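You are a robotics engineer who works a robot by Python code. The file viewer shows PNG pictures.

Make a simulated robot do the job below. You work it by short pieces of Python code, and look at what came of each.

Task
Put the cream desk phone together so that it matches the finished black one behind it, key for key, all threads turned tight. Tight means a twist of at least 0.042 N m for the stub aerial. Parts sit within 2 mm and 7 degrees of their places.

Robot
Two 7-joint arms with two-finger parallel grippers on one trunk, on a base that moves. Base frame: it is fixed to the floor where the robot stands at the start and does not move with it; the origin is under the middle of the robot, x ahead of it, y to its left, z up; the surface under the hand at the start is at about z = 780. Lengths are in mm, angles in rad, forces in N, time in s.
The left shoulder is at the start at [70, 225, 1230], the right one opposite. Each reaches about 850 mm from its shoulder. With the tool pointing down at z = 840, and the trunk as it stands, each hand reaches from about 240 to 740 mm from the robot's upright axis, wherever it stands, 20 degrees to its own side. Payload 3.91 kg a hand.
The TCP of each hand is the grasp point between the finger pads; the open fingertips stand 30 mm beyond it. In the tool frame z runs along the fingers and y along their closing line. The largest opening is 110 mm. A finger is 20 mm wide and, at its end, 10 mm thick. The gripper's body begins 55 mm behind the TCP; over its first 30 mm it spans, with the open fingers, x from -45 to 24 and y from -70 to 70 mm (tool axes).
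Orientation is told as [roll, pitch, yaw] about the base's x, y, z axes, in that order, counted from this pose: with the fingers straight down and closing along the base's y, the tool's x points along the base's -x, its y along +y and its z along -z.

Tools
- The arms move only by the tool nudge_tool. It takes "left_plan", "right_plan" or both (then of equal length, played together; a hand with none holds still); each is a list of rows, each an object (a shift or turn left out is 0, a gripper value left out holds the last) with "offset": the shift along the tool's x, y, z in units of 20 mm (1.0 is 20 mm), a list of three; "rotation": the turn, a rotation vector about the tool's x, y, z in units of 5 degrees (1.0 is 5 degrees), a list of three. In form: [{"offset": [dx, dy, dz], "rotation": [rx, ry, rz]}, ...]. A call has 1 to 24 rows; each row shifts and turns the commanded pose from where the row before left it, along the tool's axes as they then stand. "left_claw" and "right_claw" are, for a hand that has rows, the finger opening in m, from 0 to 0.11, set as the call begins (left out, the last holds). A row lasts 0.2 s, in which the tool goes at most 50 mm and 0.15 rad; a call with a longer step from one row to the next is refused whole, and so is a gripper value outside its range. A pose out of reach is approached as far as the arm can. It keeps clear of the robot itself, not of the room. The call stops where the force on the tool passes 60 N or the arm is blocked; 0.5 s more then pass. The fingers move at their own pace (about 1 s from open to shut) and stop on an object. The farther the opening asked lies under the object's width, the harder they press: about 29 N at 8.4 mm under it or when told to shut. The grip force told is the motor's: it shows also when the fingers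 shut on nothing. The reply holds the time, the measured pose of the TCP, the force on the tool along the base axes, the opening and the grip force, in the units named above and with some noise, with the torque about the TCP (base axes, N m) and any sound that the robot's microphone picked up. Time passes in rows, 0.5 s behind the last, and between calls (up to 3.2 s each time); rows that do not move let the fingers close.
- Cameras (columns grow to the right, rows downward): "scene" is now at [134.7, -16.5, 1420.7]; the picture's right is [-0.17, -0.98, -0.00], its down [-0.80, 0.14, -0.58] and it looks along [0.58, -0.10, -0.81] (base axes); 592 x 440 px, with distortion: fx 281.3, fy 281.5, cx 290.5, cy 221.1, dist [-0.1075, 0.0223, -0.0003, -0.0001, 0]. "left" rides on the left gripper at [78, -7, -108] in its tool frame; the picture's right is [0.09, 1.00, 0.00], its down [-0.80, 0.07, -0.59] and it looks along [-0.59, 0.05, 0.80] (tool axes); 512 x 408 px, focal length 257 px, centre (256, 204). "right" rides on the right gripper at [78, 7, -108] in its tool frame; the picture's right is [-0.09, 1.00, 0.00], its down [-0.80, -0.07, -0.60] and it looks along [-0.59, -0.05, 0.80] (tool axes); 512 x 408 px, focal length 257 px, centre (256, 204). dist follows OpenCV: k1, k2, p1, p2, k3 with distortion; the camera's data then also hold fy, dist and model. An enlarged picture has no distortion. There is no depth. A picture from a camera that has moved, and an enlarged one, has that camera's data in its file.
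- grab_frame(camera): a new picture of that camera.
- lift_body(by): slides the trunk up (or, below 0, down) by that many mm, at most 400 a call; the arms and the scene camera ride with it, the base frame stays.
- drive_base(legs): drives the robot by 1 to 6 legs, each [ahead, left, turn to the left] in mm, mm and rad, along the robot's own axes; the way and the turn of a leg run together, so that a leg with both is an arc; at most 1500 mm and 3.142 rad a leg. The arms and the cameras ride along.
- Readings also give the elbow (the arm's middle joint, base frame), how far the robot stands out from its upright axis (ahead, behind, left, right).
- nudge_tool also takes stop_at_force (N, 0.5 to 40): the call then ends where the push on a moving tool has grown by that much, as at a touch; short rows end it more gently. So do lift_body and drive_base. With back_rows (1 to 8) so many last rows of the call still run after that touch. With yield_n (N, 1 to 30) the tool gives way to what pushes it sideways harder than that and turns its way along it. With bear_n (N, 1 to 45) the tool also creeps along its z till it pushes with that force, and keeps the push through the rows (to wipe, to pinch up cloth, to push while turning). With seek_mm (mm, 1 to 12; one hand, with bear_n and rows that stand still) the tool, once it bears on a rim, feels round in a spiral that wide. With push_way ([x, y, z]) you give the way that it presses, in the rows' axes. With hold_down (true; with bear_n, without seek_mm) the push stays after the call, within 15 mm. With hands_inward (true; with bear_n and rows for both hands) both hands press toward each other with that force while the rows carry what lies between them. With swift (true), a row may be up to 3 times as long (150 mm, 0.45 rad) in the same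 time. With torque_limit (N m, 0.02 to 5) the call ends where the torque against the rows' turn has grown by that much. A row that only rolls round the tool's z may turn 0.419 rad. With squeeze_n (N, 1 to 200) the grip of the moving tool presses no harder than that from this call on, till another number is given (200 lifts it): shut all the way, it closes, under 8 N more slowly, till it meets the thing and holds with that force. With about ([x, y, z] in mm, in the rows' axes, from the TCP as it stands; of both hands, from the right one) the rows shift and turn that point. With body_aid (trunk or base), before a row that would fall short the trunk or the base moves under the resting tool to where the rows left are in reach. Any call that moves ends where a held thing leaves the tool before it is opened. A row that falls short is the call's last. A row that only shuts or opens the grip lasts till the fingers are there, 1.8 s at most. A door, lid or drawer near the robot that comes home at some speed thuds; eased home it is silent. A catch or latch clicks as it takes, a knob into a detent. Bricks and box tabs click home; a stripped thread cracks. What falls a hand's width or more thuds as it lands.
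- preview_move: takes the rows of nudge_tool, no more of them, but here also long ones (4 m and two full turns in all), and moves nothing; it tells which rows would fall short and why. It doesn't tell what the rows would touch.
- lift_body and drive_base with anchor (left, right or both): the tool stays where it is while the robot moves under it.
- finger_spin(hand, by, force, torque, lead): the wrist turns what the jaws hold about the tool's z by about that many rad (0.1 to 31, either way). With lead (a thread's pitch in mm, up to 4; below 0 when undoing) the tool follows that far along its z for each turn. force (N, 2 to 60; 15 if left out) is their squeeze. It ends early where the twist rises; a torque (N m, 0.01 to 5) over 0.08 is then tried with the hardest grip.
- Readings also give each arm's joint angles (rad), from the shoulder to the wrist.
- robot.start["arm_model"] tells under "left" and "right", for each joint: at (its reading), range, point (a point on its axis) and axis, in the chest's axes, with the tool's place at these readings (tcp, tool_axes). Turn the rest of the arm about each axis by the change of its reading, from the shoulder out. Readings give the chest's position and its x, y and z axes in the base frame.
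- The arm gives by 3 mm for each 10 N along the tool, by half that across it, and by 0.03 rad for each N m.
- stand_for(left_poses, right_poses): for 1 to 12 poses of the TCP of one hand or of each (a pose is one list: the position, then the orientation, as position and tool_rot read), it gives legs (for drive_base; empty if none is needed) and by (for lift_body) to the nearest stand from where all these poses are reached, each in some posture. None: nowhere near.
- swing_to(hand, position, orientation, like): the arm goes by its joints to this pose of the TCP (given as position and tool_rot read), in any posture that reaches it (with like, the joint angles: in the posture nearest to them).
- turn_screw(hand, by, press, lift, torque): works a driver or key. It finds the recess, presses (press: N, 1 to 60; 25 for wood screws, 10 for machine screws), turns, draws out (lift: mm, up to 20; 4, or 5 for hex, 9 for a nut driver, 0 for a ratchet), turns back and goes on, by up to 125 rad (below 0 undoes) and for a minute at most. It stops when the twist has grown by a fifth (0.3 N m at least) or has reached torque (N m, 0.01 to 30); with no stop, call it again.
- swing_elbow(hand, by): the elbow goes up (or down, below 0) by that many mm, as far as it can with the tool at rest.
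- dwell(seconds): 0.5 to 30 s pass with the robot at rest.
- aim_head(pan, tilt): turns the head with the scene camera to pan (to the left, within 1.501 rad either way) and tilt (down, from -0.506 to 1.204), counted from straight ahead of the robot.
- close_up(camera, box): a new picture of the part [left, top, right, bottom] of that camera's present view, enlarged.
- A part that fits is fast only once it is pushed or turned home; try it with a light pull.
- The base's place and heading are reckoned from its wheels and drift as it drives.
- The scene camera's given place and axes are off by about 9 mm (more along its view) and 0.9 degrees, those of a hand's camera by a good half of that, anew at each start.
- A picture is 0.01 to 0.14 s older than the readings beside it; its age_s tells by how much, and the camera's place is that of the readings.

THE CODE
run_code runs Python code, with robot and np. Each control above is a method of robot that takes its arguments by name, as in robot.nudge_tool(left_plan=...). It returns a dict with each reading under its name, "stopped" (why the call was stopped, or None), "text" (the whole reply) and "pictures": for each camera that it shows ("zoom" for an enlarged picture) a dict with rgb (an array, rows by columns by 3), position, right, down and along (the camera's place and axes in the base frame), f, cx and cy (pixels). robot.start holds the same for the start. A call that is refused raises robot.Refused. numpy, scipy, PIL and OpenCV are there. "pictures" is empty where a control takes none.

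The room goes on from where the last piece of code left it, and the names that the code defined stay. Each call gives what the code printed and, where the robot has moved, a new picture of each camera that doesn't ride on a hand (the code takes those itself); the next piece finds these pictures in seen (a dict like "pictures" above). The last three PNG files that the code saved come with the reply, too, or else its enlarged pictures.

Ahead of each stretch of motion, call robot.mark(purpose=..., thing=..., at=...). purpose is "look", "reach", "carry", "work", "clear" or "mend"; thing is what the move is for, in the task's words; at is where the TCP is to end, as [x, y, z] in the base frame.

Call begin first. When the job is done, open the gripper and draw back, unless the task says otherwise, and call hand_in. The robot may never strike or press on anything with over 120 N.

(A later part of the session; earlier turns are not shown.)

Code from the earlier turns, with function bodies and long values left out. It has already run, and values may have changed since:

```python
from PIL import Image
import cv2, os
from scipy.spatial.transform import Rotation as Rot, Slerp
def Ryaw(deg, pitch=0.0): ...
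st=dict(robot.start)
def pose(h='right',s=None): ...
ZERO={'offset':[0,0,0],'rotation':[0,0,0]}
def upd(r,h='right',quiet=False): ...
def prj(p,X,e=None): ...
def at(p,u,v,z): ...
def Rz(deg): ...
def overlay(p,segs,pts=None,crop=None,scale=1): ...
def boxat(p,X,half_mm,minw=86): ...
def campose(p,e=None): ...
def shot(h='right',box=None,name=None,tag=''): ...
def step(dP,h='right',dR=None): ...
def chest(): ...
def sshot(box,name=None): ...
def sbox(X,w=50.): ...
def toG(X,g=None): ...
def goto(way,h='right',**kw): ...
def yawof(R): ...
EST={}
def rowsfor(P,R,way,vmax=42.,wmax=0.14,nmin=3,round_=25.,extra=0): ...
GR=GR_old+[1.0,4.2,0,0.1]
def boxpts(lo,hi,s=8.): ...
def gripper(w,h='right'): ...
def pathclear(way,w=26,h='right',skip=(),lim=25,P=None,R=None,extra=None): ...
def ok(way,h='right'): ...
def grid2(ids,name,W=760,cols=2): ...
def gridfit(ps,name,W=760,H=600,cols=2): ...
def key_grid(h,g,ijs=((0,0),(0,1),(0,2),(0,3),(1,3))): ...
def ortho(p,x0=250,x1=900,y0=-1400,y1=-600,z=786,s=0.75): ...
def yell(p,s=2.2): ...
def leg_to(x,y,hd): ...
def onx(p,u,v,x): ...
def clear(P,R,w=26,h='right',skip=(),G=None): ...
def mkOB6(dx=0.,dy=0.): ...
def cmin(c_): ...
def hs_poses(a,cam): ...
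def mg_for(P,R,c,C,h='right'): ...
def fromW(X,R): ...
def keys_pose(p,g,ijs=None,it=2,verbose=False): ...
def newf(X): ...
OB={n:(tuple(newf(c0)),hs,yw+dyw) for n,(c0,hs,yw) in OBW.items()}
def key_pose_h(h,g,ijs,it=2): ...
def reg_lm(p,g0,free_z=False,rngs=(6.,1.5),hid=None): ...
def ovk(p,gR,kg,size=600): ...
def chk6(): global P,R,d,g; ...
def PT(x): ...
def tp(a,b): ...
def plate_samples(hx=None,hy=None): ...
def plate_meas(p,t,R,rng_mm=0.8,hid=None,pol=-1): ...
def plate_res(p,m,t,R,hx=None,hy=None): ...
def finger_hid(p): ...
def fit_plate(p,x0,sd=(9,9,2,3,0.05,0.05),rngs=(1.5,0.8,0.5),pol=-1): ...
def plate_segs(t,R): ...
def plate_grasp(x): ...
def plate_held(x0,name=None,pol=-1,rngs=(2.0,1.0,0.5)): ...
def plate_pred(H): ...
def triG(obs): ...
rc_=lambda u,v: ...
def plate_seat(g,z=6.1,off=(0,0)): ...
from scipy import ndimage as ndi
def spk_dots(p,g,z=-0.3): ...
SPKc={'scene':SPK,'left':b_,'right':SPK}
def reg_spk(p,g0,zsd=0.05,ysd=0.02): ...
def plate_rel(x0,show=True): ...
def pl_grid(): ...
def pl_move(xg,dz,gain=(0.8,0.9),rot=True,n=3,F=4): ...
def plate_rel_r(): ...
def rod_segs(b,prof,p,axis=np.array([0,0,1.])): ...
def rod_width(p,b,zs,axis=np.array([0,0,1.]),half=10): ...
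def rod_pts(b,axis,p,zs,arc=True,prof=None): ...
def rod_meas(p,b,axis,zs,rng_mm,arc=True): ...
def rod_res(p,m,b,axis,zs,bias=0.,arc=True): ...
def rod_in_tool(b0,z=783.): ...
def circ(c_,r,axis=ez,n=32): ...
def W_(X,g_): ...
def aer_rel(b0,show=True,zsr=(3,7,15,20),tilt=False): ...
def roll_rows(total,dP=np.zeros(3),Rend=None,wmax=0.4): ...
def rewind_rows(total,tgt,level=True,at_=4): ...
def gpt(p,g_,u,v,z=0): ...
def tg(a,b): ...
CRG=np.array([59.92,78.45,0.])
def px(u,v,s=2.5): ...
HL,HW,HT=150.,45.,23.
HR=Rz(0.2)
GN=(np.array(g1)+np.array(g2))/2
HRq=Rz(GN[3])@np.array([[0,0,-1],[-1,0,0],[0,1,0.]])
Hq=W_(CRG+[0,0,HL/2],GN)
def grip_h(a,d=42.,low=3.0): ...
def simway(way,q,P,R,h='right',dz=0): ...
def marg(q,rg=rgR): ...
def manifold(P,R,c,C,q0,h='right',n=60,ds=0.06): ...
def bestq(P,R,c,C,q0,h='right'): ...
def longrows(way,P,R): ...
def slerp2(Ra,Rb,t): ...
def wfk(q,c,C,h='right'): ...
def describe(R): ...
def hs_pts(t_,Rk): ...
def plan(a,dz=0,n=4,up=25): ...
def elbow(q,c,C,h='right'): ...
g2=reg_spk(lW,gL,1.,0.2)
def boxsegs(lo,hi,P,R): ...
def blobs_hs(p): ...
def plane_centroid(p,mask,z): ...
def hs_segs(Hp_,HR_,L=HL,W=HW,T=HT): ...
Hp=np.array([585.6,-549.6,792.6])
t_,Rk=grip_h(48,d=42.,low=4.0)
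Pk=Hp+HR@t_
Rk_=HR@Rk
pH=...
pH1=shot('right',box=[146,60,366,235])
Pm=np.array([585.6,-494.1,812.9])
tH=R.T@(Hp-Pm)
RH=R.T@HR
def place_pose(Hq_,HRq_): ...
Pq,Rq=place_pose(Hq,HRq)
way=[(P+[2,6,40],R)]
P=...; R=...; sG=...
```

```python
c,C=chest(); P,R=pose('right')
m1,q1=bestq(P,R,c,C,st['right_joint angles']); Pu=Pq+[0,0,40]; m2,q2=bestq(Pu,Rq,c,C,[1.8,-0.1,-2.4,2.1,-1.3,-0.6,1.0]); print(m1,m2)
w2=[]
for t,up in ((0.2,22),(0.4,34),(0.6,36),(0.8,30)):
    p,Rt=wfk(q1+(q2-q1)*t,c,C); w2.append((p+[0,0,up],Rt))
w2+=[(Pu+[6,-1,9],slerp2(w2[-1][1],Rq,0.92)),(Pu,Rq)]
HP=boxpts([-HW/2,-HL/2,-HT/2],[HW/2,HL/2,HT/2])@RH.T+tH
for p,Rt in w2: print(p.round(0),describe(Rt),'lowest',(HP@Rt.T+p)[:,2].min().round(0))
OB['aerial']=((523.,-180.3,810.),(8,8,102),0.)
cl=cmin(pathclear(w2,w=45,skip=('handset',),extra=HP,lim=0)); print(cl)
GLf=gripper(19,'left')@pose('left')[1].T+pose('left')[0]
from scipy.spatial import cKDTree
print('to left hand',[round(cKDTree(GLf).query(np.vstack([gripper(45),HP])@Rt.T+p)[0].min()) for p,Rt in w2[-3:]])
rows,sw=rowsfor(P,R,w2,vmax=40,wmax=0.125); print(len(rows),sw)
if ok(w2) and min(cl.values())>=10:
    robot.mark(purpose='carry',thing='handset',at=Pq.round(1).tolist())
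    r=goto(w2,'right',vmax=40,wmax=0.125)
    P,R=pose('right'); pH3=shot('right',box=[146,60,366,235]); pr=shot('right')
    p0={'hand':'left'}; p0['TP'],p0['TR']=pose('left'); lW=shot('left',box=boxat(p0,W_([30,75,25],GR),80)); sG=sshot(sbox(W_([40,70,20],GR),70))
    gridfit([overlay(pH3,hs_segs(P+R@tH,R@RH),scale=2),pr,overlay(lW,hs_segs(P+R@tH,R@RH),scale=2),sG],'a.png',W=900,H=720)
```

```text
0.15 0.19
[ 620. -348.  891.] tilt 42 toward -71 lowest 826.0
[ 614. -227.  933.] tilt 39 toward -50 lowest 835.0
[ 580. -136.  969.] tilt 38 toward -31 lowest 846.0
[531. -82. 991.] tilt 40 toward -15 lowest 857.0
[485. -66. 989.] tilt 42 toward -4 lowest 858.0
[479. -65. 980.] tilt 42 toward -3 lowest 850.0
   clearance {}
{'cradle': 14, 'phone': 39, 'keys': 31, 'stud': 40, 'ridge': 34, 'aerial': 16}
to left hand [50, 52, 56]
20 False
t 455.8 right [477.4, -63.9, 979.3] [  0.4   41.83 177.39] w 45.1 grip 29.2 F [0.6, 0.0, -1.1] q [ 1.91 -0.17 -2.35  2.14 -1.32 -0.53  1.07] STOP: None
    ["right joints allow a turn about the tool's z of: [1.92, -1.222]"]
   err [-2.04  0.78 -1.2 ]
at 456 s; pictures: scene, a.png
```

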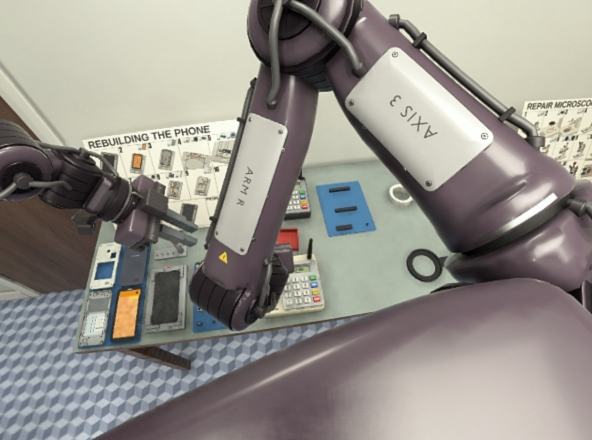

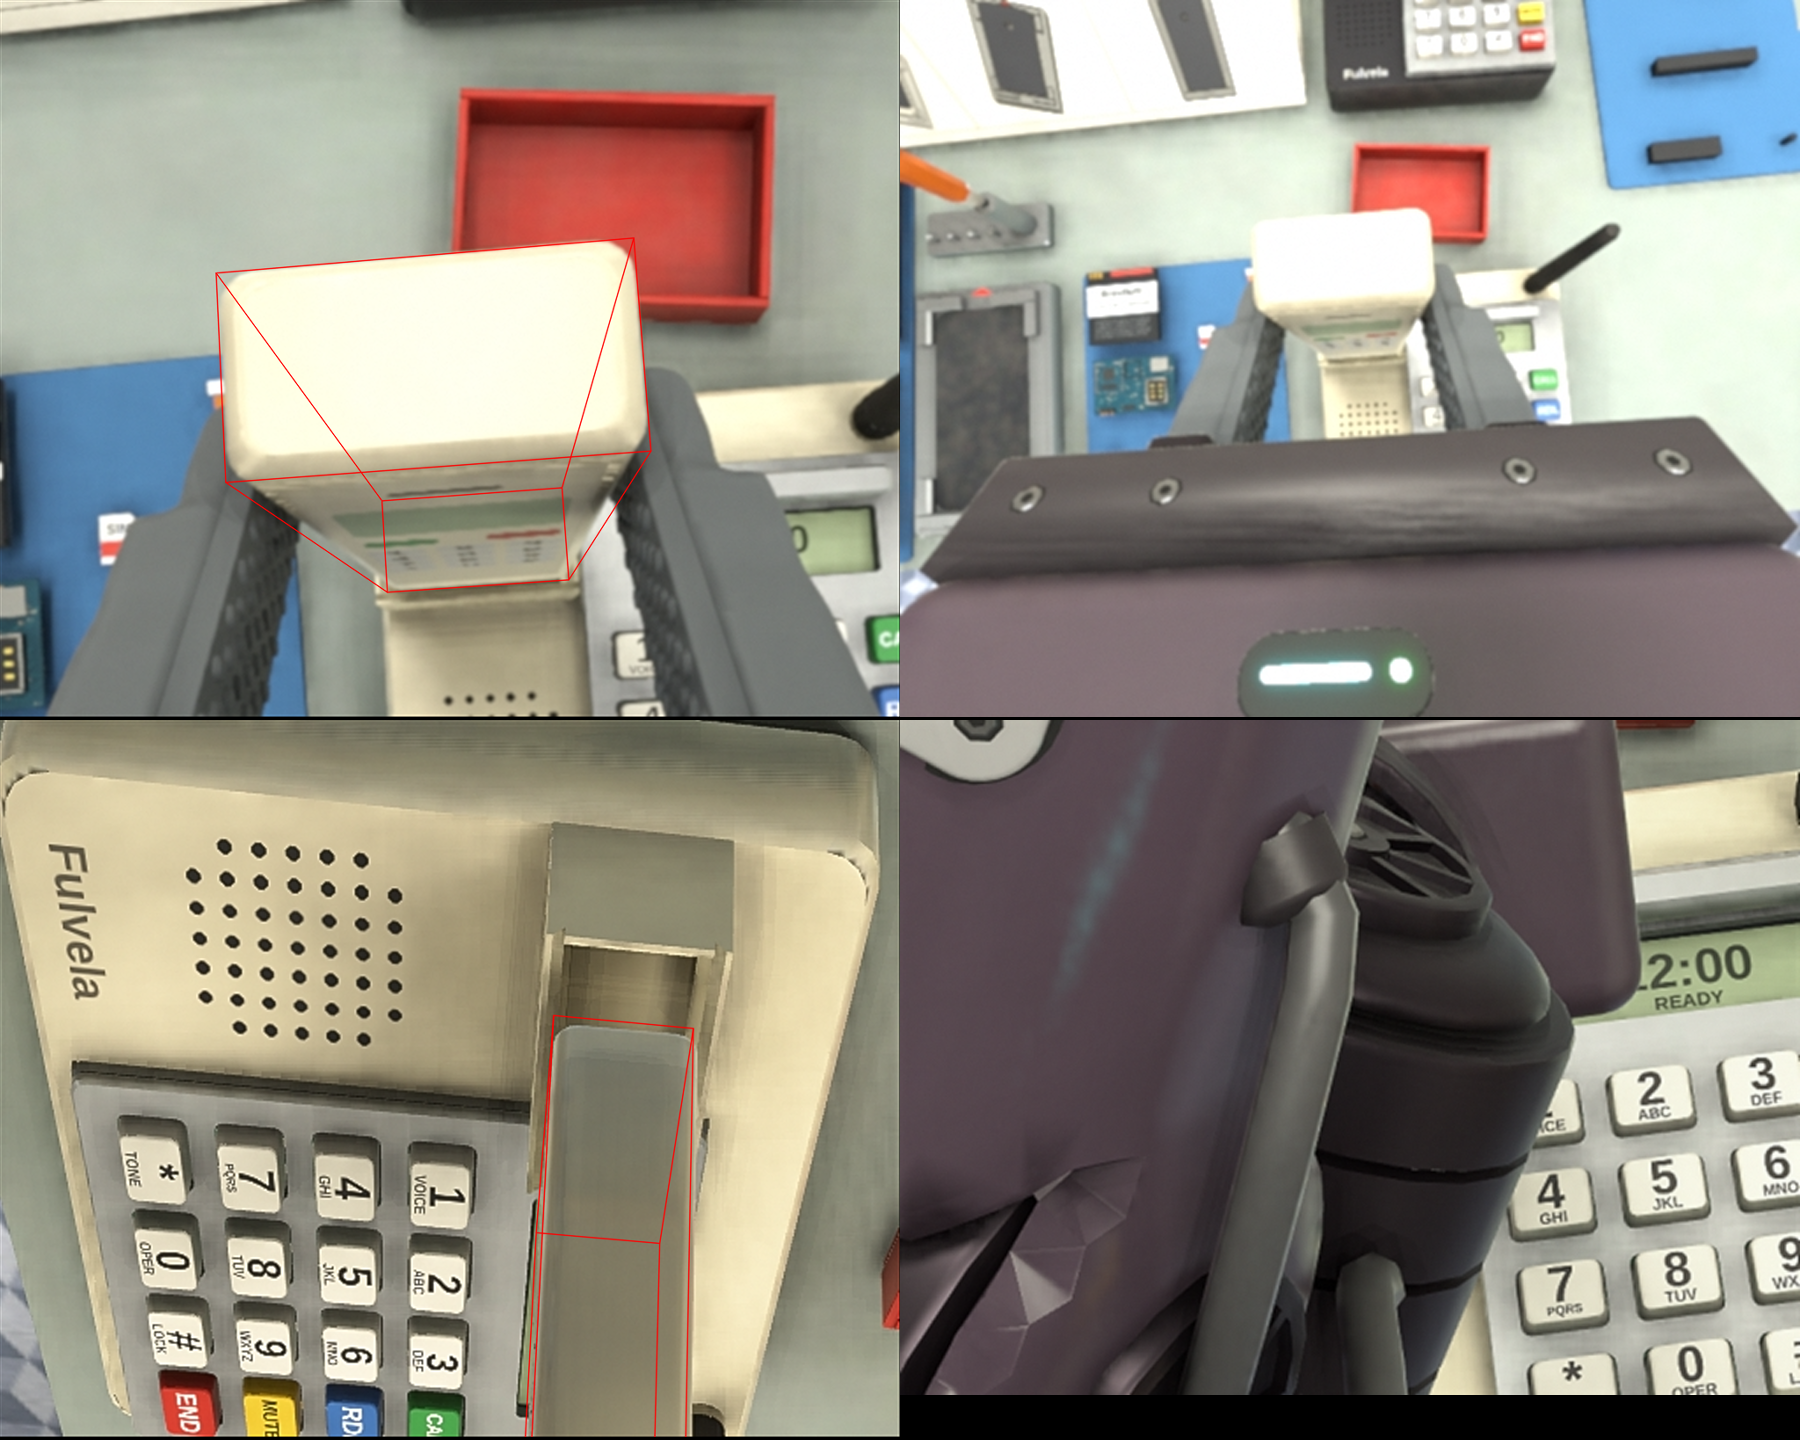

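```python
g2=reg_spk(lW,g2,1.,0.2)
lA_=shot('left',box=boxat(p0,W_([60,90,35],GR),30,minw=56)); lB_=shot('left',box=boxat(p0,W_([60,90,90],GR),75))
rA=shot('right',box=[226,180,306,256]); print(toG(campose(lA_)[0],g2),toG(campose(rA)[0],GR))
def crad_segs(g_):
    s=[]
    for (x0,x1,y0,y1,z) in((47.6,72.25,55.1,101.8,23.4),(44.9,75.2,52.1,104.7,25.5)):
        cs=[W_([x,y,z],g_) for x,y in((x0,y0),(x1,y0),(x1,y1),(x0,y1))]; s+=[(cs[i],cs[(i+1)%4]) for i in range(4)]
    return s
gridfit([overlay(lA_,crad_segs(g2),scale=2),overlay(lB_,crad_segs(g2),scale=2),overlay(rA,crad_segs(GN),scale=2),rA],'a.png',W=900,H=720)
```

```text
spk left [ 435.17 -140.53  810.14   -3.27] 45 0.017
[ 39.207 336.964 322.659] [ 24.789  73.383 298.001]
at 456 s; pictures: a.png
```

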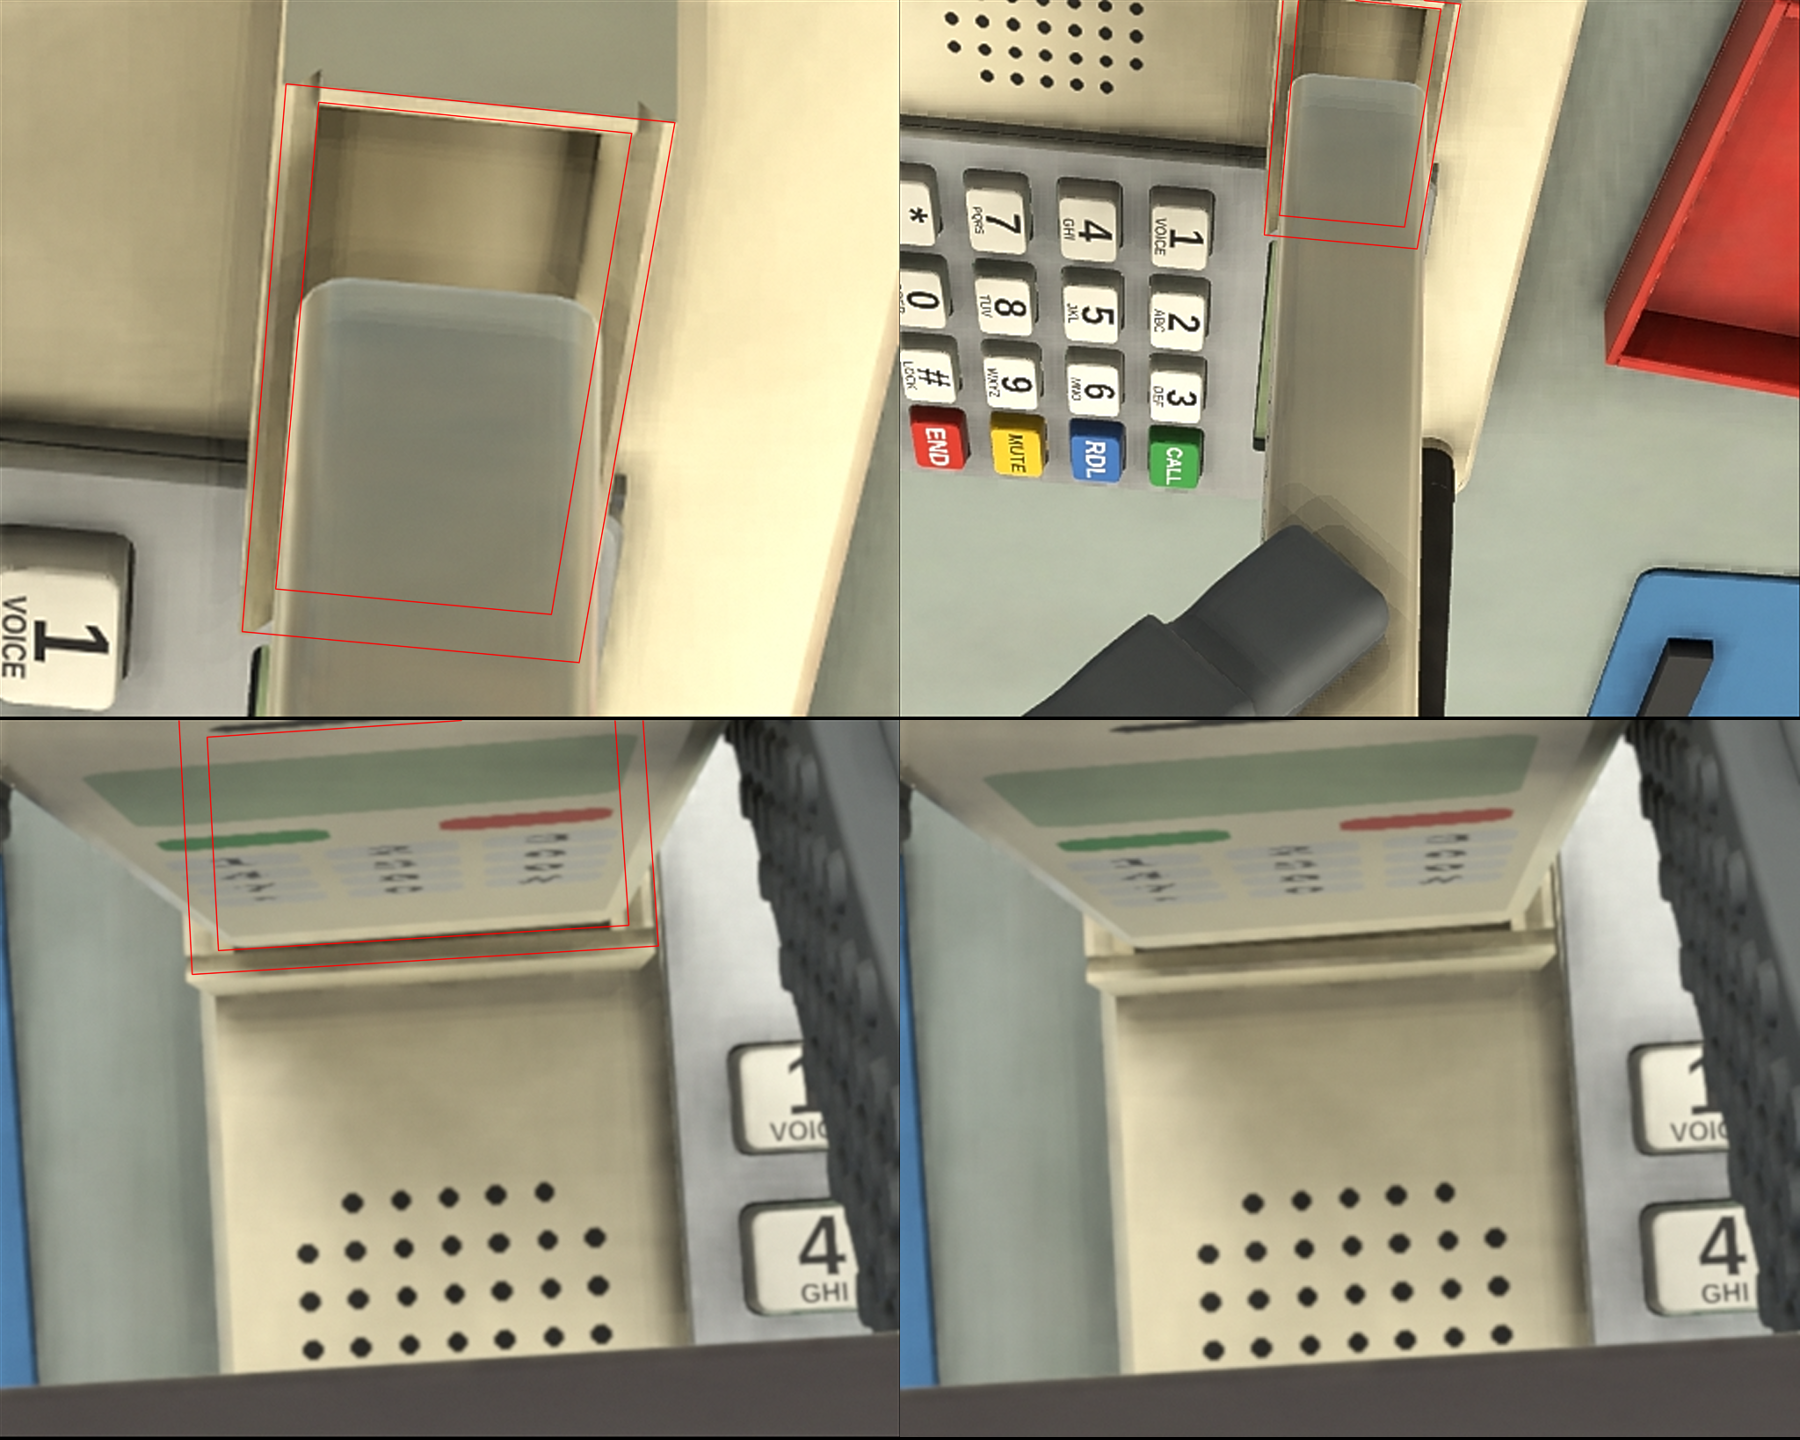

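```python
def sidemap(p,g_,y,x0=35,x1=85,z0=15,z1=125,s=10):
    xs=np.arange(x0,x1,1/s); zs_=np.arange(z1,z0,-1/s); Z,X=np.meshgrid(zs_,xs,indexing='ij'); W=np.stack([X,0*X+y,Z],-1)@Rz(g_[3]).T+g_[:3]; U=prj(p,W).astype(np.float32)
    return cv2.remap(np.asarray(p['rgb']).astype(np.uint8),U[...,0],U[...,1],cv2.INTER_CUBIC)
def marked(im,xs,x0=35,s=10):
    im=im.copy()
    for x in xs: im[::6,int(round((x-x0)*s))]=(255,0,0)
    return im
lB_=shot('left',box=boxat(p0,W_([60,98,70],GR),52))
mA=sidemap(lB_,g2,98.); Image.fromarray(np.hstack([marked(mA,(47.6,72.25)),mA])).save('a.png')
gi=ndi.gaussian_filter(mA.astype(float),(6,1.0,0)); gr=np.linalg.norm(np.gradient(gi,axis=1),axis=2)
for z in (44,48,55,65,75,85,95,105):
    row=gr[int((125-z)*10)]; from scipy.signal import find_peaks
    pk=[(round(35+i/10,1),round(row[i],1)) for i in find_peaks(row,height=1.0,distance=6)[0] if 43<35+i/10<76]; print(z,pk)
P,R=pose('right'); Hn=P+R@tH; Rn=R@RH; print('FK centre',toG(Hn,GN).round(2),'foot',toG(Hn-Rn[:,1]*HL/2,GN).round(2),'rot err',np.degrees(Rot.from_matrix(Rn@HRq.T).as_rotvec()).round(2))
print(SPKc.keys())
```

```text
44 [(np.float64(43.6), np.float64(6.6)), (np.float64(44.3), np.float64(31.1)), (np.float64(45.2), np.float64(6.2)), (np.float64(46.0), np.float64(2.0)), (np.float64(46.7), np.float64(52.7)), (np.float64(47.5), np.float64(18.5)), (np.float64(49.0), np.float64(1.5)), (np.float64(50.8), np.float64(1.1)), (np.float64(67.0), np.float64(1.1)), (np.float64(68.3), np.float64(2.7)), (np.float64(69.6), np.float64(3.9)), (np.float64(70.7), np.float64(32.6)), (np.float64(72.2), np.float64(18.7)), (np.float64(73.1), np.float64(9.6)), (np.float64(73.8), np.float64(5.5)), (np.float64(74.8), np.float64(1.0)), (np.float64(75.5), np.float64(4.1))]
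48 [(np.float64(43.5), np.float64(3.9)), (np.float64(44.2), np.float64(26.3)), (np.float64(45.1), np.float64(7.7)), (np.float64(45.8), np.float64(1.7)), (np.float64(46.6), np.float64(53.3)), (np.float64(47.4), np.float64(18.1)), (np.float64(48.6), np.float64(1.5)), (np.float64(49.7), np.float64(1.9)), (np.float64(51.5), np.float64(1.5)), (np.float64(68.4), np.float64(3.1)), (np.float64(69.5), np.float64(4.1)), (np.float64(70.7), np.float64(37.2)), (np.float64(71.7), np.float64(29.6)), (np.float64(72.6), np.float64(9.2)), (np.float64(73.5), np.float64(3.5)), (np.float64(74.7), np.float64(1.9)), (np.float64(75.5), np.float64(4.4))]
55 [(np.float64(43.7), np.float64(54.1)), (np.float64(45.0), np.float64(12.4)), (np.float64(46.5), np.float64(40.4)), (np.float64(47.3), np.float64(15.5)), (np.float64(48.4), np.float64(3.2)), (np.float64(49.6), np.float64(1.7)), (np.float64(51.5), np.float64(1.0)), (np.float64(65.6), np.float64(1.2)), (np.float64(68.2), np.float64(2.0)), (np.float64(69.4), np.float64(5.4)), (np.float64(70.7), np.float64(27.3)), (np.float64(71.8), np.float64(38.9)), (np.float64(72.8), np.float64(49.7)), (np.float64(73.5), np.float64(3.7)), (np.float64(74.1), np.float64(4.4)), (np.float64(74.7), np.float64(2.7))]
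65 [(np.float64(43.1), np.float64(3.2)), (np.float64(43.9), np.float64(14.8)), (np.float64(44.8), np.float64(8.0)), (np.float64(45.6), np.float64(1.8)), (np.float64(46.3), np.float64(22.8)), (np.float64(47.3), np.float64(15.8)), (np.float64(48.4), np.float64(1.5)), (np.float64(49.3), np.float64(2.0)), (np.float64(68.0), np.float64(2.6)), (np.float64(68.6), np.float64(1.8)), (np.float64(69.3), np.float64(5.8)), (np.float64(70.3), np.float64(13.3)), (np.float64(71.2), np.float64(2.4)), (np.float64(72.1), np.float64(16.1)), (np.float64(72.7), np.float64(4.8)), (np.float64(73.4), np.float64(2.3)), (np.float64(74.2), np.float64(1.6)), (np.float64(74.8), np.float64(2.4))]
75 [(np.float64(44.0), np.float64(2.0)), (np.float64(44.9), np.float64(38.4)), (np.float64(46.1), np.float64(9.3)), (np.float64(47.1), np.float64(12.7)), (np.float64(48.3), np.float64(2.0)), (np.float64(49.2), np.float64(1.0)), (np.float64(68.1), np.float64(2.9)), (np.float64(69.2), np.float64(6.5)), (np.float64(70.4), np.float64(11.1)), (np.float64(71.0), np.float64(13.3)), (np.float64(71.9), np.float64(1.8)), (np.float64(72.6), np.float64(2.9)), (np.float64(74.0), np.float64(1.6)), (np.float64(74.9), np.float64(1.1))]
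85 [(np.float64(44.7), np.float64(75.0)), (np.float64(46.0), np.float64(17.7)), (np.float64(47.1), np.float64(15.3)), (np.float64(48.2), np.float64(1.7)), (np.float64(49.7), np.float64(2.0)), (np.float64(68.1), np.float64(1.2)), (np.float64(69.0), np.float64(8.7)), (np.float64(70.0), np.float64(2.3)), (np.float64(70.7), np.float64(18.4)), (np.float64(71.4), np.float64(1.8)), (np.float64(72.6), np.float64(1.3)), (np.float64(75.1), np.float64(1.1))]
95 [(np.float64(44.4), np.float64(70.5)), (np.float64(45.2), np.float64(7.1)), (np.float64(46.4), np.float64(5.1)), (np.float64(47.1), np.float64(15.6)), (np.float64(48.4), np.float64(1.5)), (np.float64(49.0), np.float64(1.3)), (np.float64(49.8), np.float64(2.5)), (np.float64(68.3), np.float64(1.5)), (np.float64(69.0), np.float64(7.7)), (np.float64(70.0), np.float64(3.3)), (np.float64(70.7), np.float64(21.8)), (np.float64(71.3), np.float64(1.4)), (np.float64(72.1), np.float64(1.1)), (np.float64(73.6), np.float64(1.4))]
105 [(np.float64(44.2), np.float64(67.8)), (np.float64(45.4), np.float64(5.3)), (np.float64(46.2), np.float64(16.9)), (np.float64(47.0), np.float64(14.3)), (np.float64(47.9), np.float64(1.2)), (np.float64(48.6), np.float64(1.3)), (np.float64(49.7), np.float64(3.4)), (np.float64(68.4), np.float64(1.4)), (np.float64(69.0), np.float64(7.7)), (np.float64(69.8), np.float64(2.3)), (np.float64(70.7), np.float64(17.3)), (np.float64(71.3), np.float64(4.4)), (np.float64(72.1), np.float64(2.4)), (np.float64(74.1), np.float64(1.2))]
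FK centre [ 57.85  78.99 113.81] foot [57.87 78.66 38.81] rot err [-0.25  0.    0.35]
dict_keys(['scene', 'left', 'right'])
at 456 s; pictures: a.png
```

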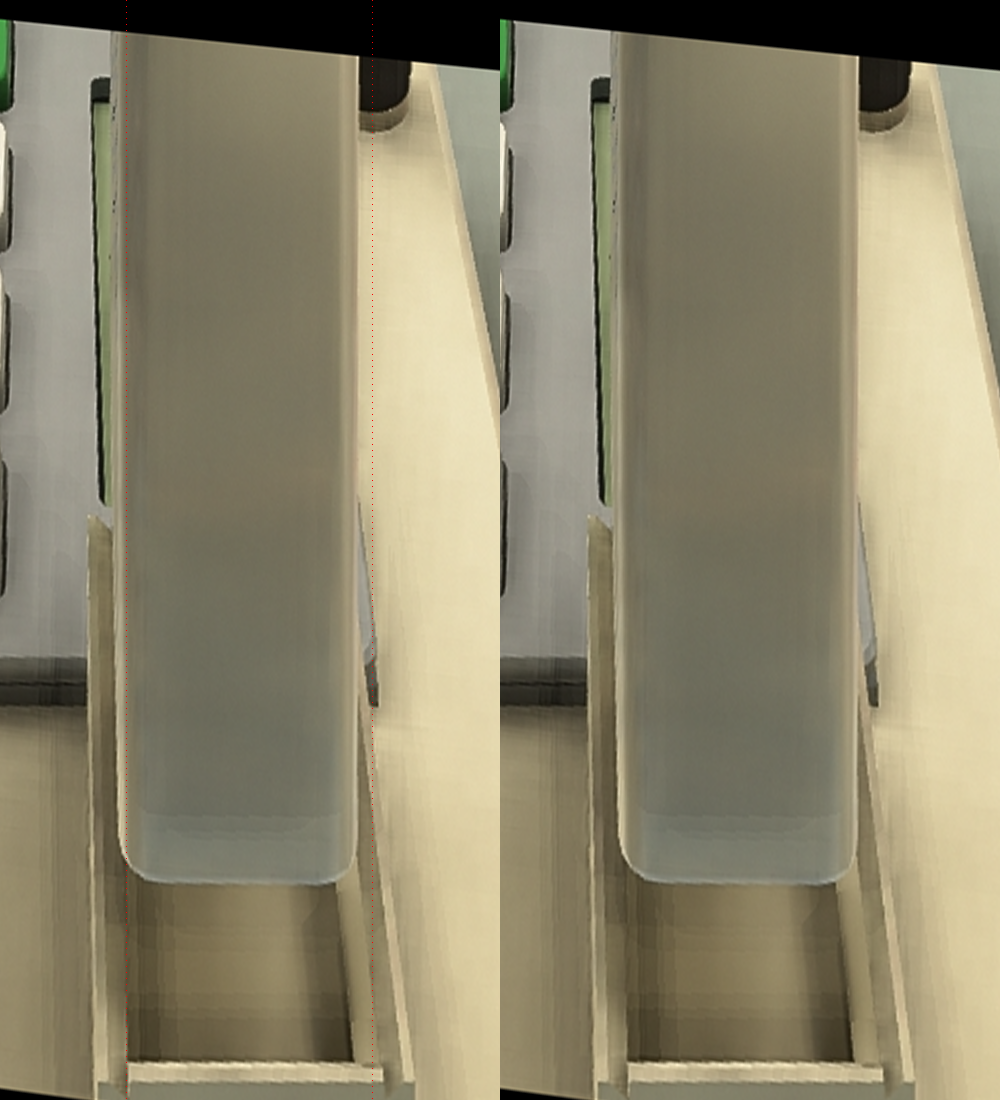

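```python
def right_y():
    rA=shot('right',box=[226,180,306,256]); g3=reg_spk(rA,GN,0.7,0.4)
    im=np.asarray(rA['rgb']).astype(np.float32); r_,g_,b_=im[...,0],im[...,1],im[...,2]; P,R=pose('right'); zc=toG(P+R@tH,GN)[2]; o=toG(campose(rA)[0],g3); res={}
    for n,m in dict(red=(r_-g_>45),green=(g_-r_>35)&(g_-b_>25)).items():
        m=m.copy(); m[140:]=False; lab,k=ndi.label(m); ar=ndi.sum(m,lab,range(1,k+1)); v,u=np.nonzero(lab==ar.argmax()+1); res[n]=toG(at(rA,u.mean(),v.mean(),g3[2]+zc+14.3),g3)
    print('   keys',res['red'].round(2),res['green'].round(2),'mid',((res['red']+res['green'])/2).round(2),'yaw',np.degrees(np.arctan2(res['red'][0]-res['green'][0],res['green'][1]-res['red'][1])).round(2))
    # face-on map at the face plane
    xf=(res['red'][0]+res['green'][0])/2; s=10; ys=np.arange(110,47,-1/s); zs_=np.arange(zc+40,zc-85,-1/4); Z,Y=np.meshgrid(zs_,ys,indexing='ij'); W=np.stack([0*Y+xf,Y,Z],-1)@Rz(g3[3]).T+g3[:3]; U=prj(rA,W).astype(np.float32)
    m=cv2.remap(np.asarray(rA['rgb']).astype(np.uint8),U[...,0],U[...,1],cv2.INTER_CUBIC)
    for y in(55.1,101.8,78.45): m[::5,int(round((110-y)*s))]=(255,0,0)
    return g3,rA,m
g3,rA,m=right_y(); gridfit([m,overlay(rA,crad_segs(g3),scale=2)],'a.png',W=900,H=720)
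```

```text
spk right [ 435.36 -140.73  810.     -3.31] 0 nan
   keys [ 46.54  68.87 128.11] [ 46.32  91.85 128.11] mid [ 46.43  80.36 128.11] yaw 0.57
at 456 s; pictures: a.png
```

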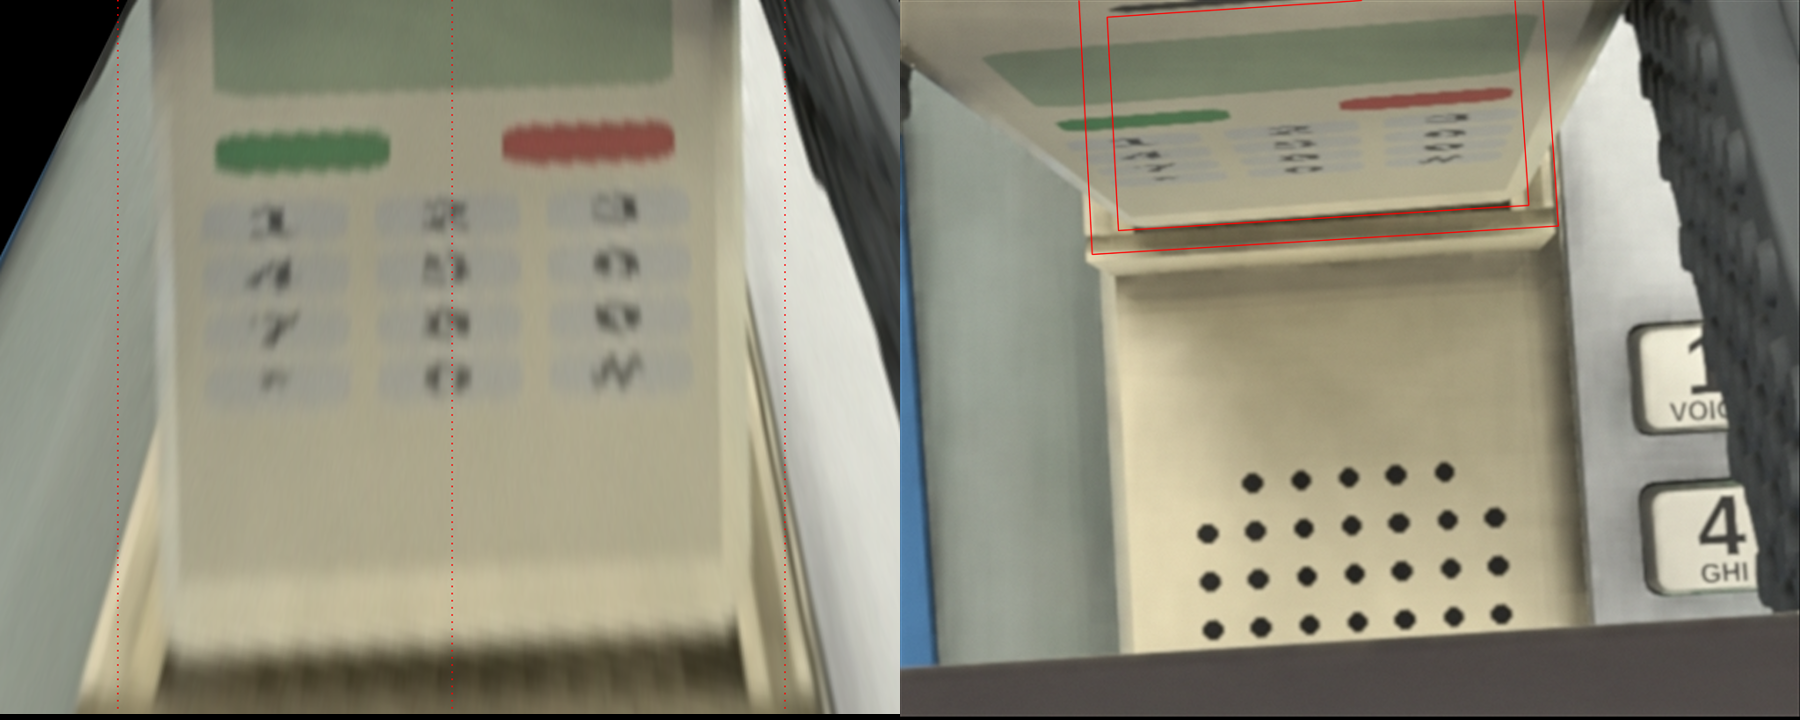

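```python
P,R=pose('right'); dR=Rq@R.T
foot=R@tH-(R@RH)[:,1]*HL/2; dfoot=dR@foot-foot
d=Rz(GN[3])@[0.9,0.3,0]-dfoot*[1,1,0]; print(d,np.degrees(Rot.from_matrix(dR).as_rotvec()))
EST['right']=P
way=[(P+d+[0,0,-7],Rq),(P+d+[0,0,-35.5],Rq)]
robot.mark(purpose='carry',thing='handset',at=(P+d+[0,0,-38.8]).round(1).tolist())
if ok(way):
    r=goto(way,'right',vmax=3.2,round_=3.,post=2,stop_at_force=4); print(r.get('right_mean force'))
    p0={'hand':'left'}; p0['TP'],p0['TR']=pose('left'); lW=shot('left',box=boxat(p0,W_([30,75,25],GR),80)); g2=reg_spk(lW,g2,1.,0.2)
    lB_=shot('left',box=boxat(p0,W_([60,98,55],GR),60)); mA=sidemap(lB_,g2,98.,z0=-5,z1=110); rA=shot('right',box=[216,165,316,256])
    gridfit([marked(mA,(47.6,72.25)),lW,rA],'a.png',W=640,H=800,cols=3)
```

```text
[ 0.922 -0.203  0.   ] [ 0.252 -0.001 -0.351]
t 459.2 right [479.2, -64.4, 943.9] [ -0.17  41.77 176.41] w 45.1 grip 28.9 F [0.0, -0.6, -0.7] q [ 1.81 -0.2  -2.43  2.06 -1.29 -0.6   1.07] STOP: None
    ["right joints allow a turn about the tool's z of: [1.92, -0.873]"]
   err [ 0.88 -0.3   0.1 ]
[-0.21, -0.12, -1.28]
   spk left [ 435.21 -140.57  810.09   -3.26] 45 0.017
at 459 s; pictures: scene, a.png
```

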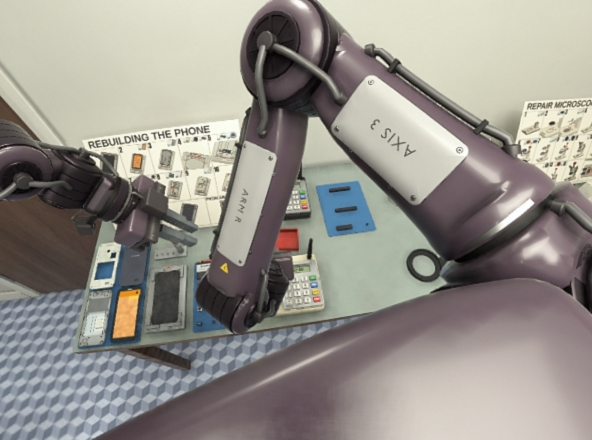

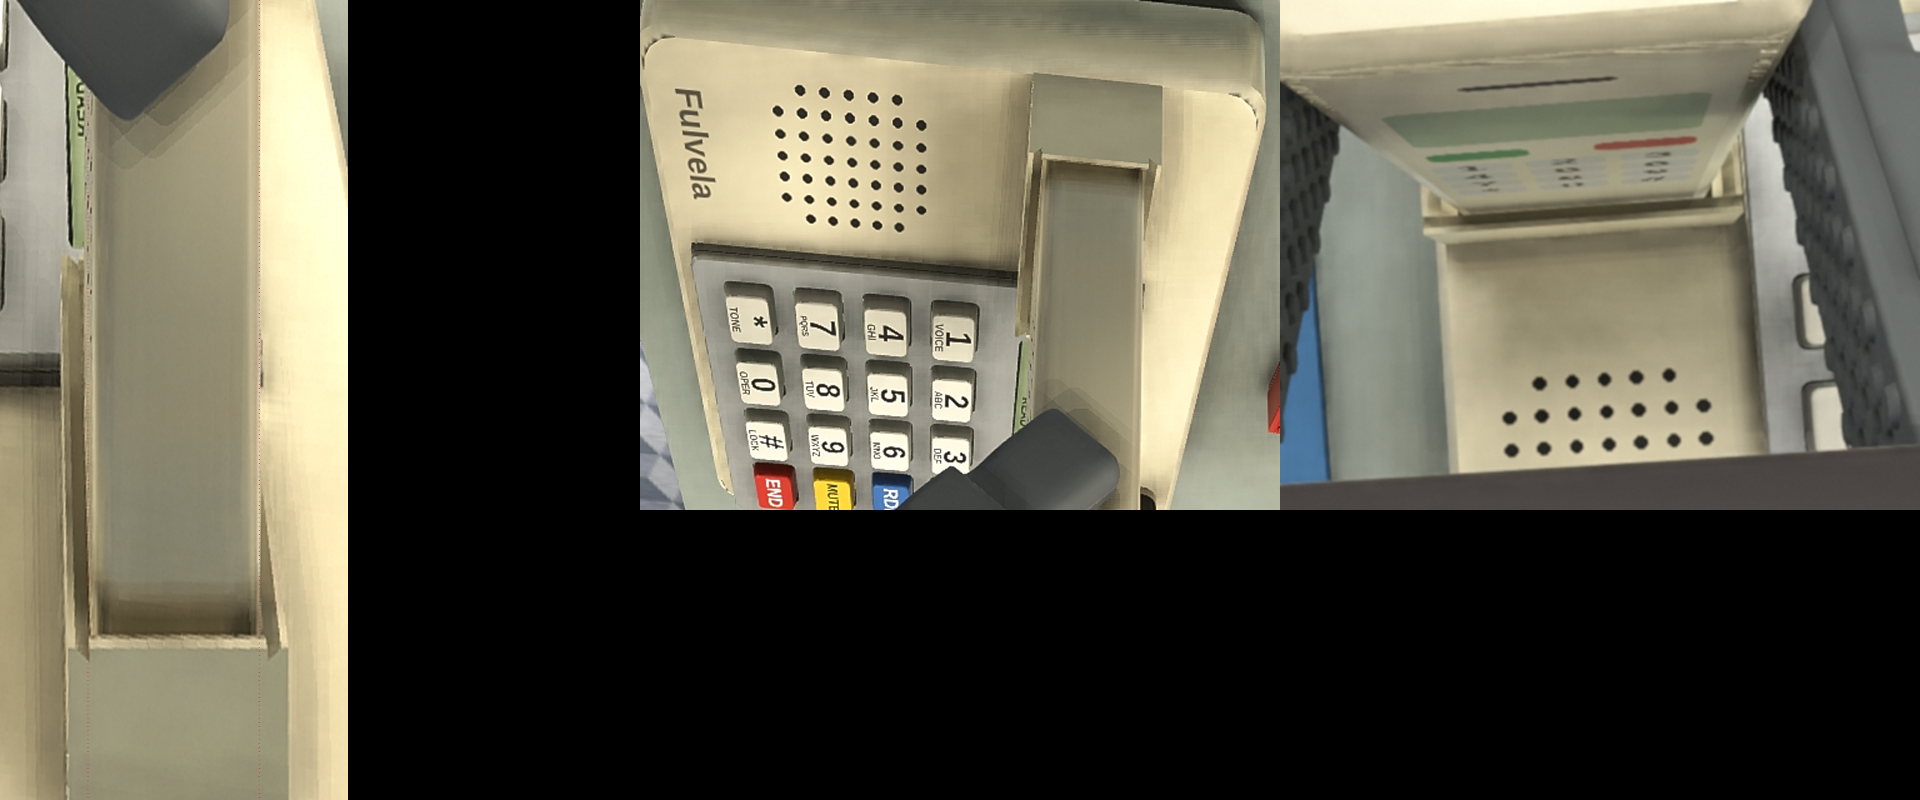

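```python
P,R=pose('right')
robot.mark(purpose='carry',thing='handset',at=(P+[0,0,-3.5]).round(1).tolist())
rows=[step([-0.1,0,-1.0])]*2+[step([0,0,-0.5])]*8+[ZERO]*2
r=upd(robot.nudge_tool(right_plan=rows,stop_at_force=2.5)); print(r.get('right_mean force'), pose('right')[0]-P)
p0={'hand':'left'}; p0['TP'],p0['TR']=pose('left'); lW=shot('left',box=boxat(p0,W_([30,75,25],GR),80)); g2=reg_spk(lW,g2,1.,0.2)
rA=shot('right',box=[216,165,316,256]); gridfit([lW,rA],'a.png',W=800,H=640)
```

```text
t 460.9 right [478.5, -62.9, 942.1] [  0.    41.83 176.64] w 45.1 grip 28.5 F [0.5, -0.7, -0.7] q [ 1.81 -0.22 -2.44  2.05 -1.28 -0.59  1.08] STOP: stopped in row 6 (right hand): the force on the tool changed by as much as was asked; the commanded pose now lies on the row's line, as far along as the tool got
    ["right joints allow a turn about the tool's z of: [1.92, -0.873]", "stopped in row 6 (right hand): the force on the tool changed by as much as was asked; the commanded pose now lies on the row's line, as far along as the tool got"]
None [-0.7  1.5 -1.8]
   spk left [ 435.3  -140.61  810.12   -3.26] 45 0.019
at 461 s; pictures: scene, a.png
```

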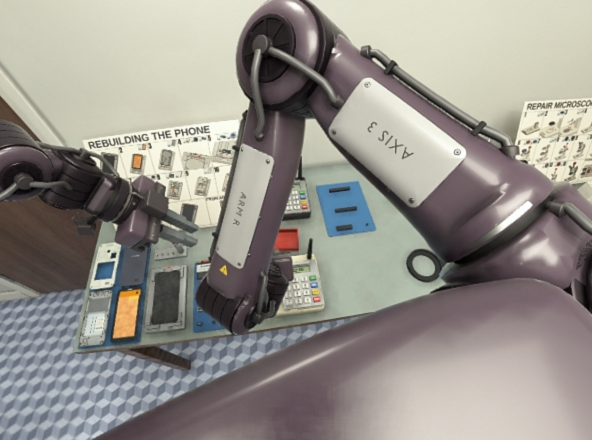

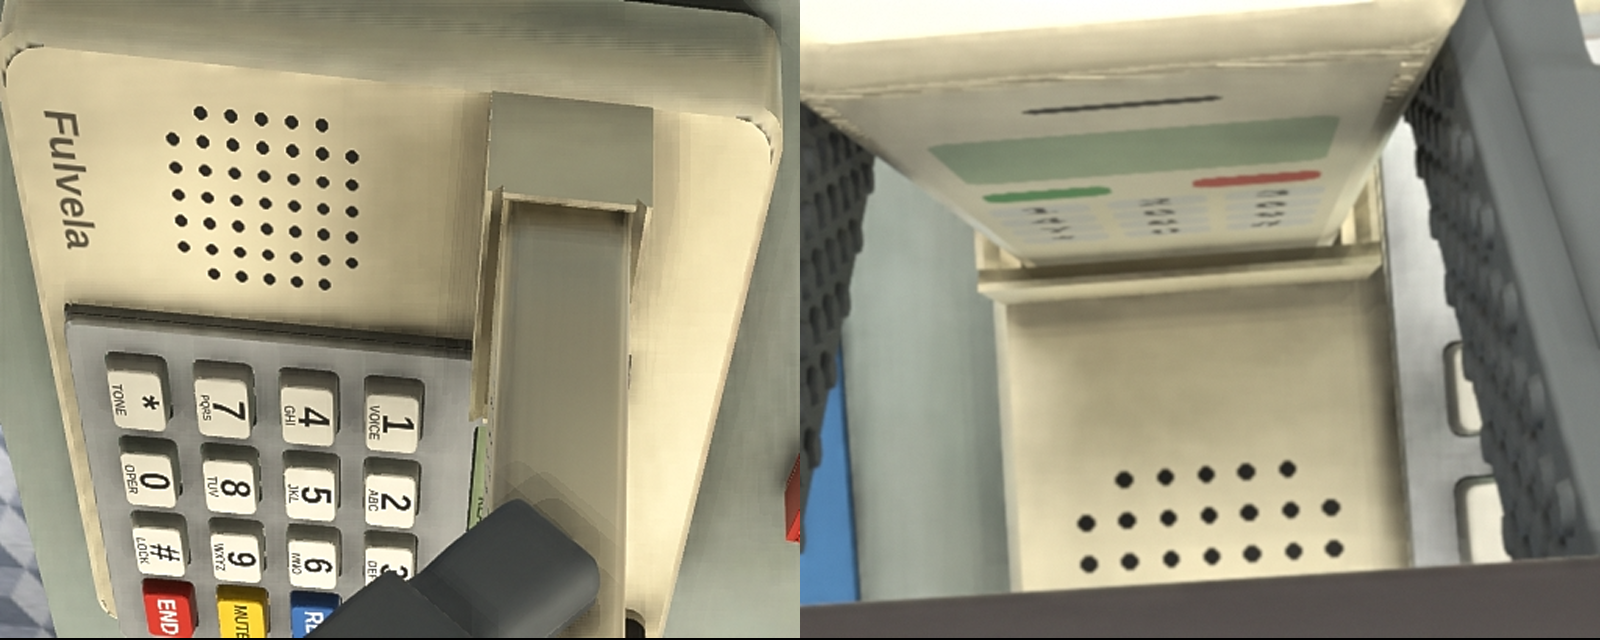

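```python
OB['handset']=(tuple(W_(CRG,GN)),(13,24,151),GN[3]); OB['cradle']=((499.7,-65.9,780.),(16,27,56),GN[3])
c,C=chest(); P,R=pose('right'); EST['right']=P
P1=P-R[:,2]*42+[0,0,16]
m1,q1=bestq(P1,R,c,C,st['right_joint angles']); Pe=np.array([470,-330,1060.]); Re=Ryaw(170,8)
m2,q2=bestq(Pe,Re,c,C,[1.9,0.7,-2.2,1.9,-1.1,-0.1,0.5]); print(m1,q1.round(2),m2,q2.round(2))
w3=[(P-R[:,2]*12+[0,0,4],R),(P1,R)]
for t in (0.33,0.66):
    p,Rt=wfk(q1+(q2-q1)*t,c,C); w3.append((p+[-22,0,18],Rt))
w3.append((Pe,Re))
for p,Rt in w3: print(p.round(0),describe(Rt))
print(cmin(pathclear(w3,w=72,lim=0)), cmin(pathclear(w3[2:],w=72,P=P1,R=R,lim=0)))
rows,sw=rowsfor(P,R,w3,extra=3); print(len(rows),sw,ok(w3))
print('to left hand',[round(cKDTree(GLf).query(gripper(72)@Rt.T+p)[0].min()) for p,Rt in w3])
```

```text
0.13 [ 1.96 -0.27 -2.33  2.2  -1.33 -0.46  1.21] 0.1 [ 0.28  1.73 -0.34  2.42 -1.37 -0.07 -0.33]
[471. -62. 955.] tilt 42 toward -3
[451. -61. 989.] tilt 42 toward -3
[ 309.   -2. 1021.] tilt 13 toward 92
[ 399. -108. 1037.] tilt 22 toward 97
[ 470. -330. 1060.] tilt 8 toward -10
   clearance {}
   clearance {}
{'handset': 10} {'handset': 20}
PREVIEW: right hand would fall short: row 17, 18 (row 17: joint 3, 5 at its end (1 is at the shoulder); short by 25.0 mm and 0.052 rad; another posture of the arm reaches the last pose; with body_aid the robot looks for a place from which the rows are in reach)
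18 False False
to left hand [66, 62, 99, 117, 317]
at 461 s; pictures: scene
```

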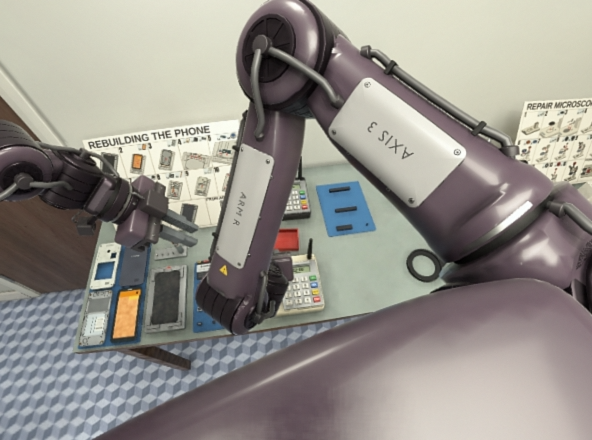

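```python
for qe in ([1.9,0.6,-2.1,1.9,-1.1,-0.3,1.0],[1.95,0.7,-2.1,2.0,-1.15,-0.2,0.9],[2.0,0.75,-2.15,2.0,-1.1,-0.2,0.9],[1.9,0.75,-2.05,2.05,-1.15,-0.3,0.9]):
    p,Rt=wfk(np.array(qe),c,C); print(qe,p.round(0),describe(Rt),round(yawof(Rt)))
q2=np.array([2.0,0.75,-2.15,2.0,-1.1,-0.2,0.9])
w3=[(P-R[:,2]*12+[0,0,4],R),(P1,R)]
for t in (0.33,0.66,1.0):
    p,Rt=wfk(q1+(q2-q1)*t,c,C); w3.append((p+[-10,0,10],Rt))
for p,Rt in w3: print(p.round(0),describe(Rt))
print(cmin(pathclear(w3,w=72,lim=0)), cmin(pathclear(w3[2:],w=72,P=P1,R=R,lim=0)))
rows,sw=rowsfor(P,R,w3,extra=3); print(len(rows),sw,ok(w3))
```

```text
[1.9, 0.6, -2.1, 1.9, -1.1, -0.3, 1.0] [ 621.  -91. 1041.] tilt 26 toward 5 122
[1.95, 0.7, -2.1, 2.0, -1.15, -0.2, 0.9] [ 591. -120. 1049.] tilt 20 toward 5 127
[2.0, 0.75, -2.15, 2.0, -1.1, -0.2, 0.9] [ 607. -133. 1056.] tilt 22 toward 7 123
[1.9, 0.75, -2.05, 2.05, -1.15, -0.3, 0.9] [ 587. -117. 1048.] tilt 23 toward 9 127
[471. -62. 955.] tilt 42 toward -3
[451. -61. 989.] tilt 42 toward -3
[ 488.  -71. 1015.] tilt 34 toward -11
[ 540.  -92. 1037.] tilt 26 toward -9
[ 597. -133. 1066.] tilt 22 toward 7
   clearance {}
   clearance {}
{'handset': 10} {'handset': 17}
11 False True
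at 461 s; pictures: scene
```

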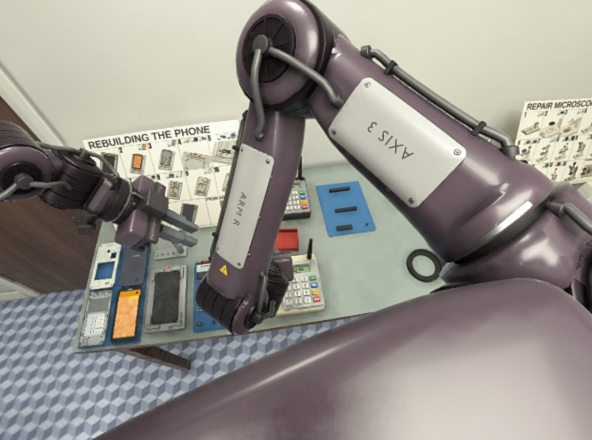

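```python
def Rtilt(R_,tilt,toward):
    z=np.array([np.sin(np.radians(tilt))*np.cos(np.radians(toward)),np.sin(np.radians(tilt))*np.sin(np.radians(toward)),-np.cos(np.radians(tilt))]); ax=np.cross(R_[:,2],z); an=np.arcsin(np.linalg.norm(ax))
    return Rot.from_rotvec(ax/np.linalg.norm(ax)*an).as_matrix()@R_
best=None
for Pe,tl,tw in (([540,-280,1030],15,-30),([560,-280,1030],20,-30),([520,-280,1020],10,-20),([570,-300,1030],10,-20)):
    Re=Rtilt(R,tl,tw); Pe=np.array(Pe,float); w=[(P-R[:,2]*12+[0,0,4],R),(P1,R),(np.array([482,-120,1025.]),slerp2(R,Re,0.35)),(Pe,Re)]
    print(Pe,tl,tw,bestq(Pe,Re,c,C,[1.9,0.8,-2.2,1.9,-1.2,-0.2,0.2])[0],bestq(w[2][0],w[2][1],c,C,q1)[0],cmin(pathclear(w[2:],w=72,P=P1,R=R,lim=0)),ok(w))
    if best is None and ok(w): best=w
```

```text
clearance {}
[ 540. -280. 1030.] 15 -30 0.19 0.18 {'handset': 16} True
   clearance {}
[ 560. -280. 1030.] 20 -30 0.21 0.18 {'handset': 16} True
   clearance {}
[ 520. -280. 1020.] 10 -20 0.21 0.17 {'handset': 16} True
   clearance {}
[ 570. -300. 1030.] 10 -20 0.22 0.17 {'handset': 16} True
at 461 s; pictures: scene
```

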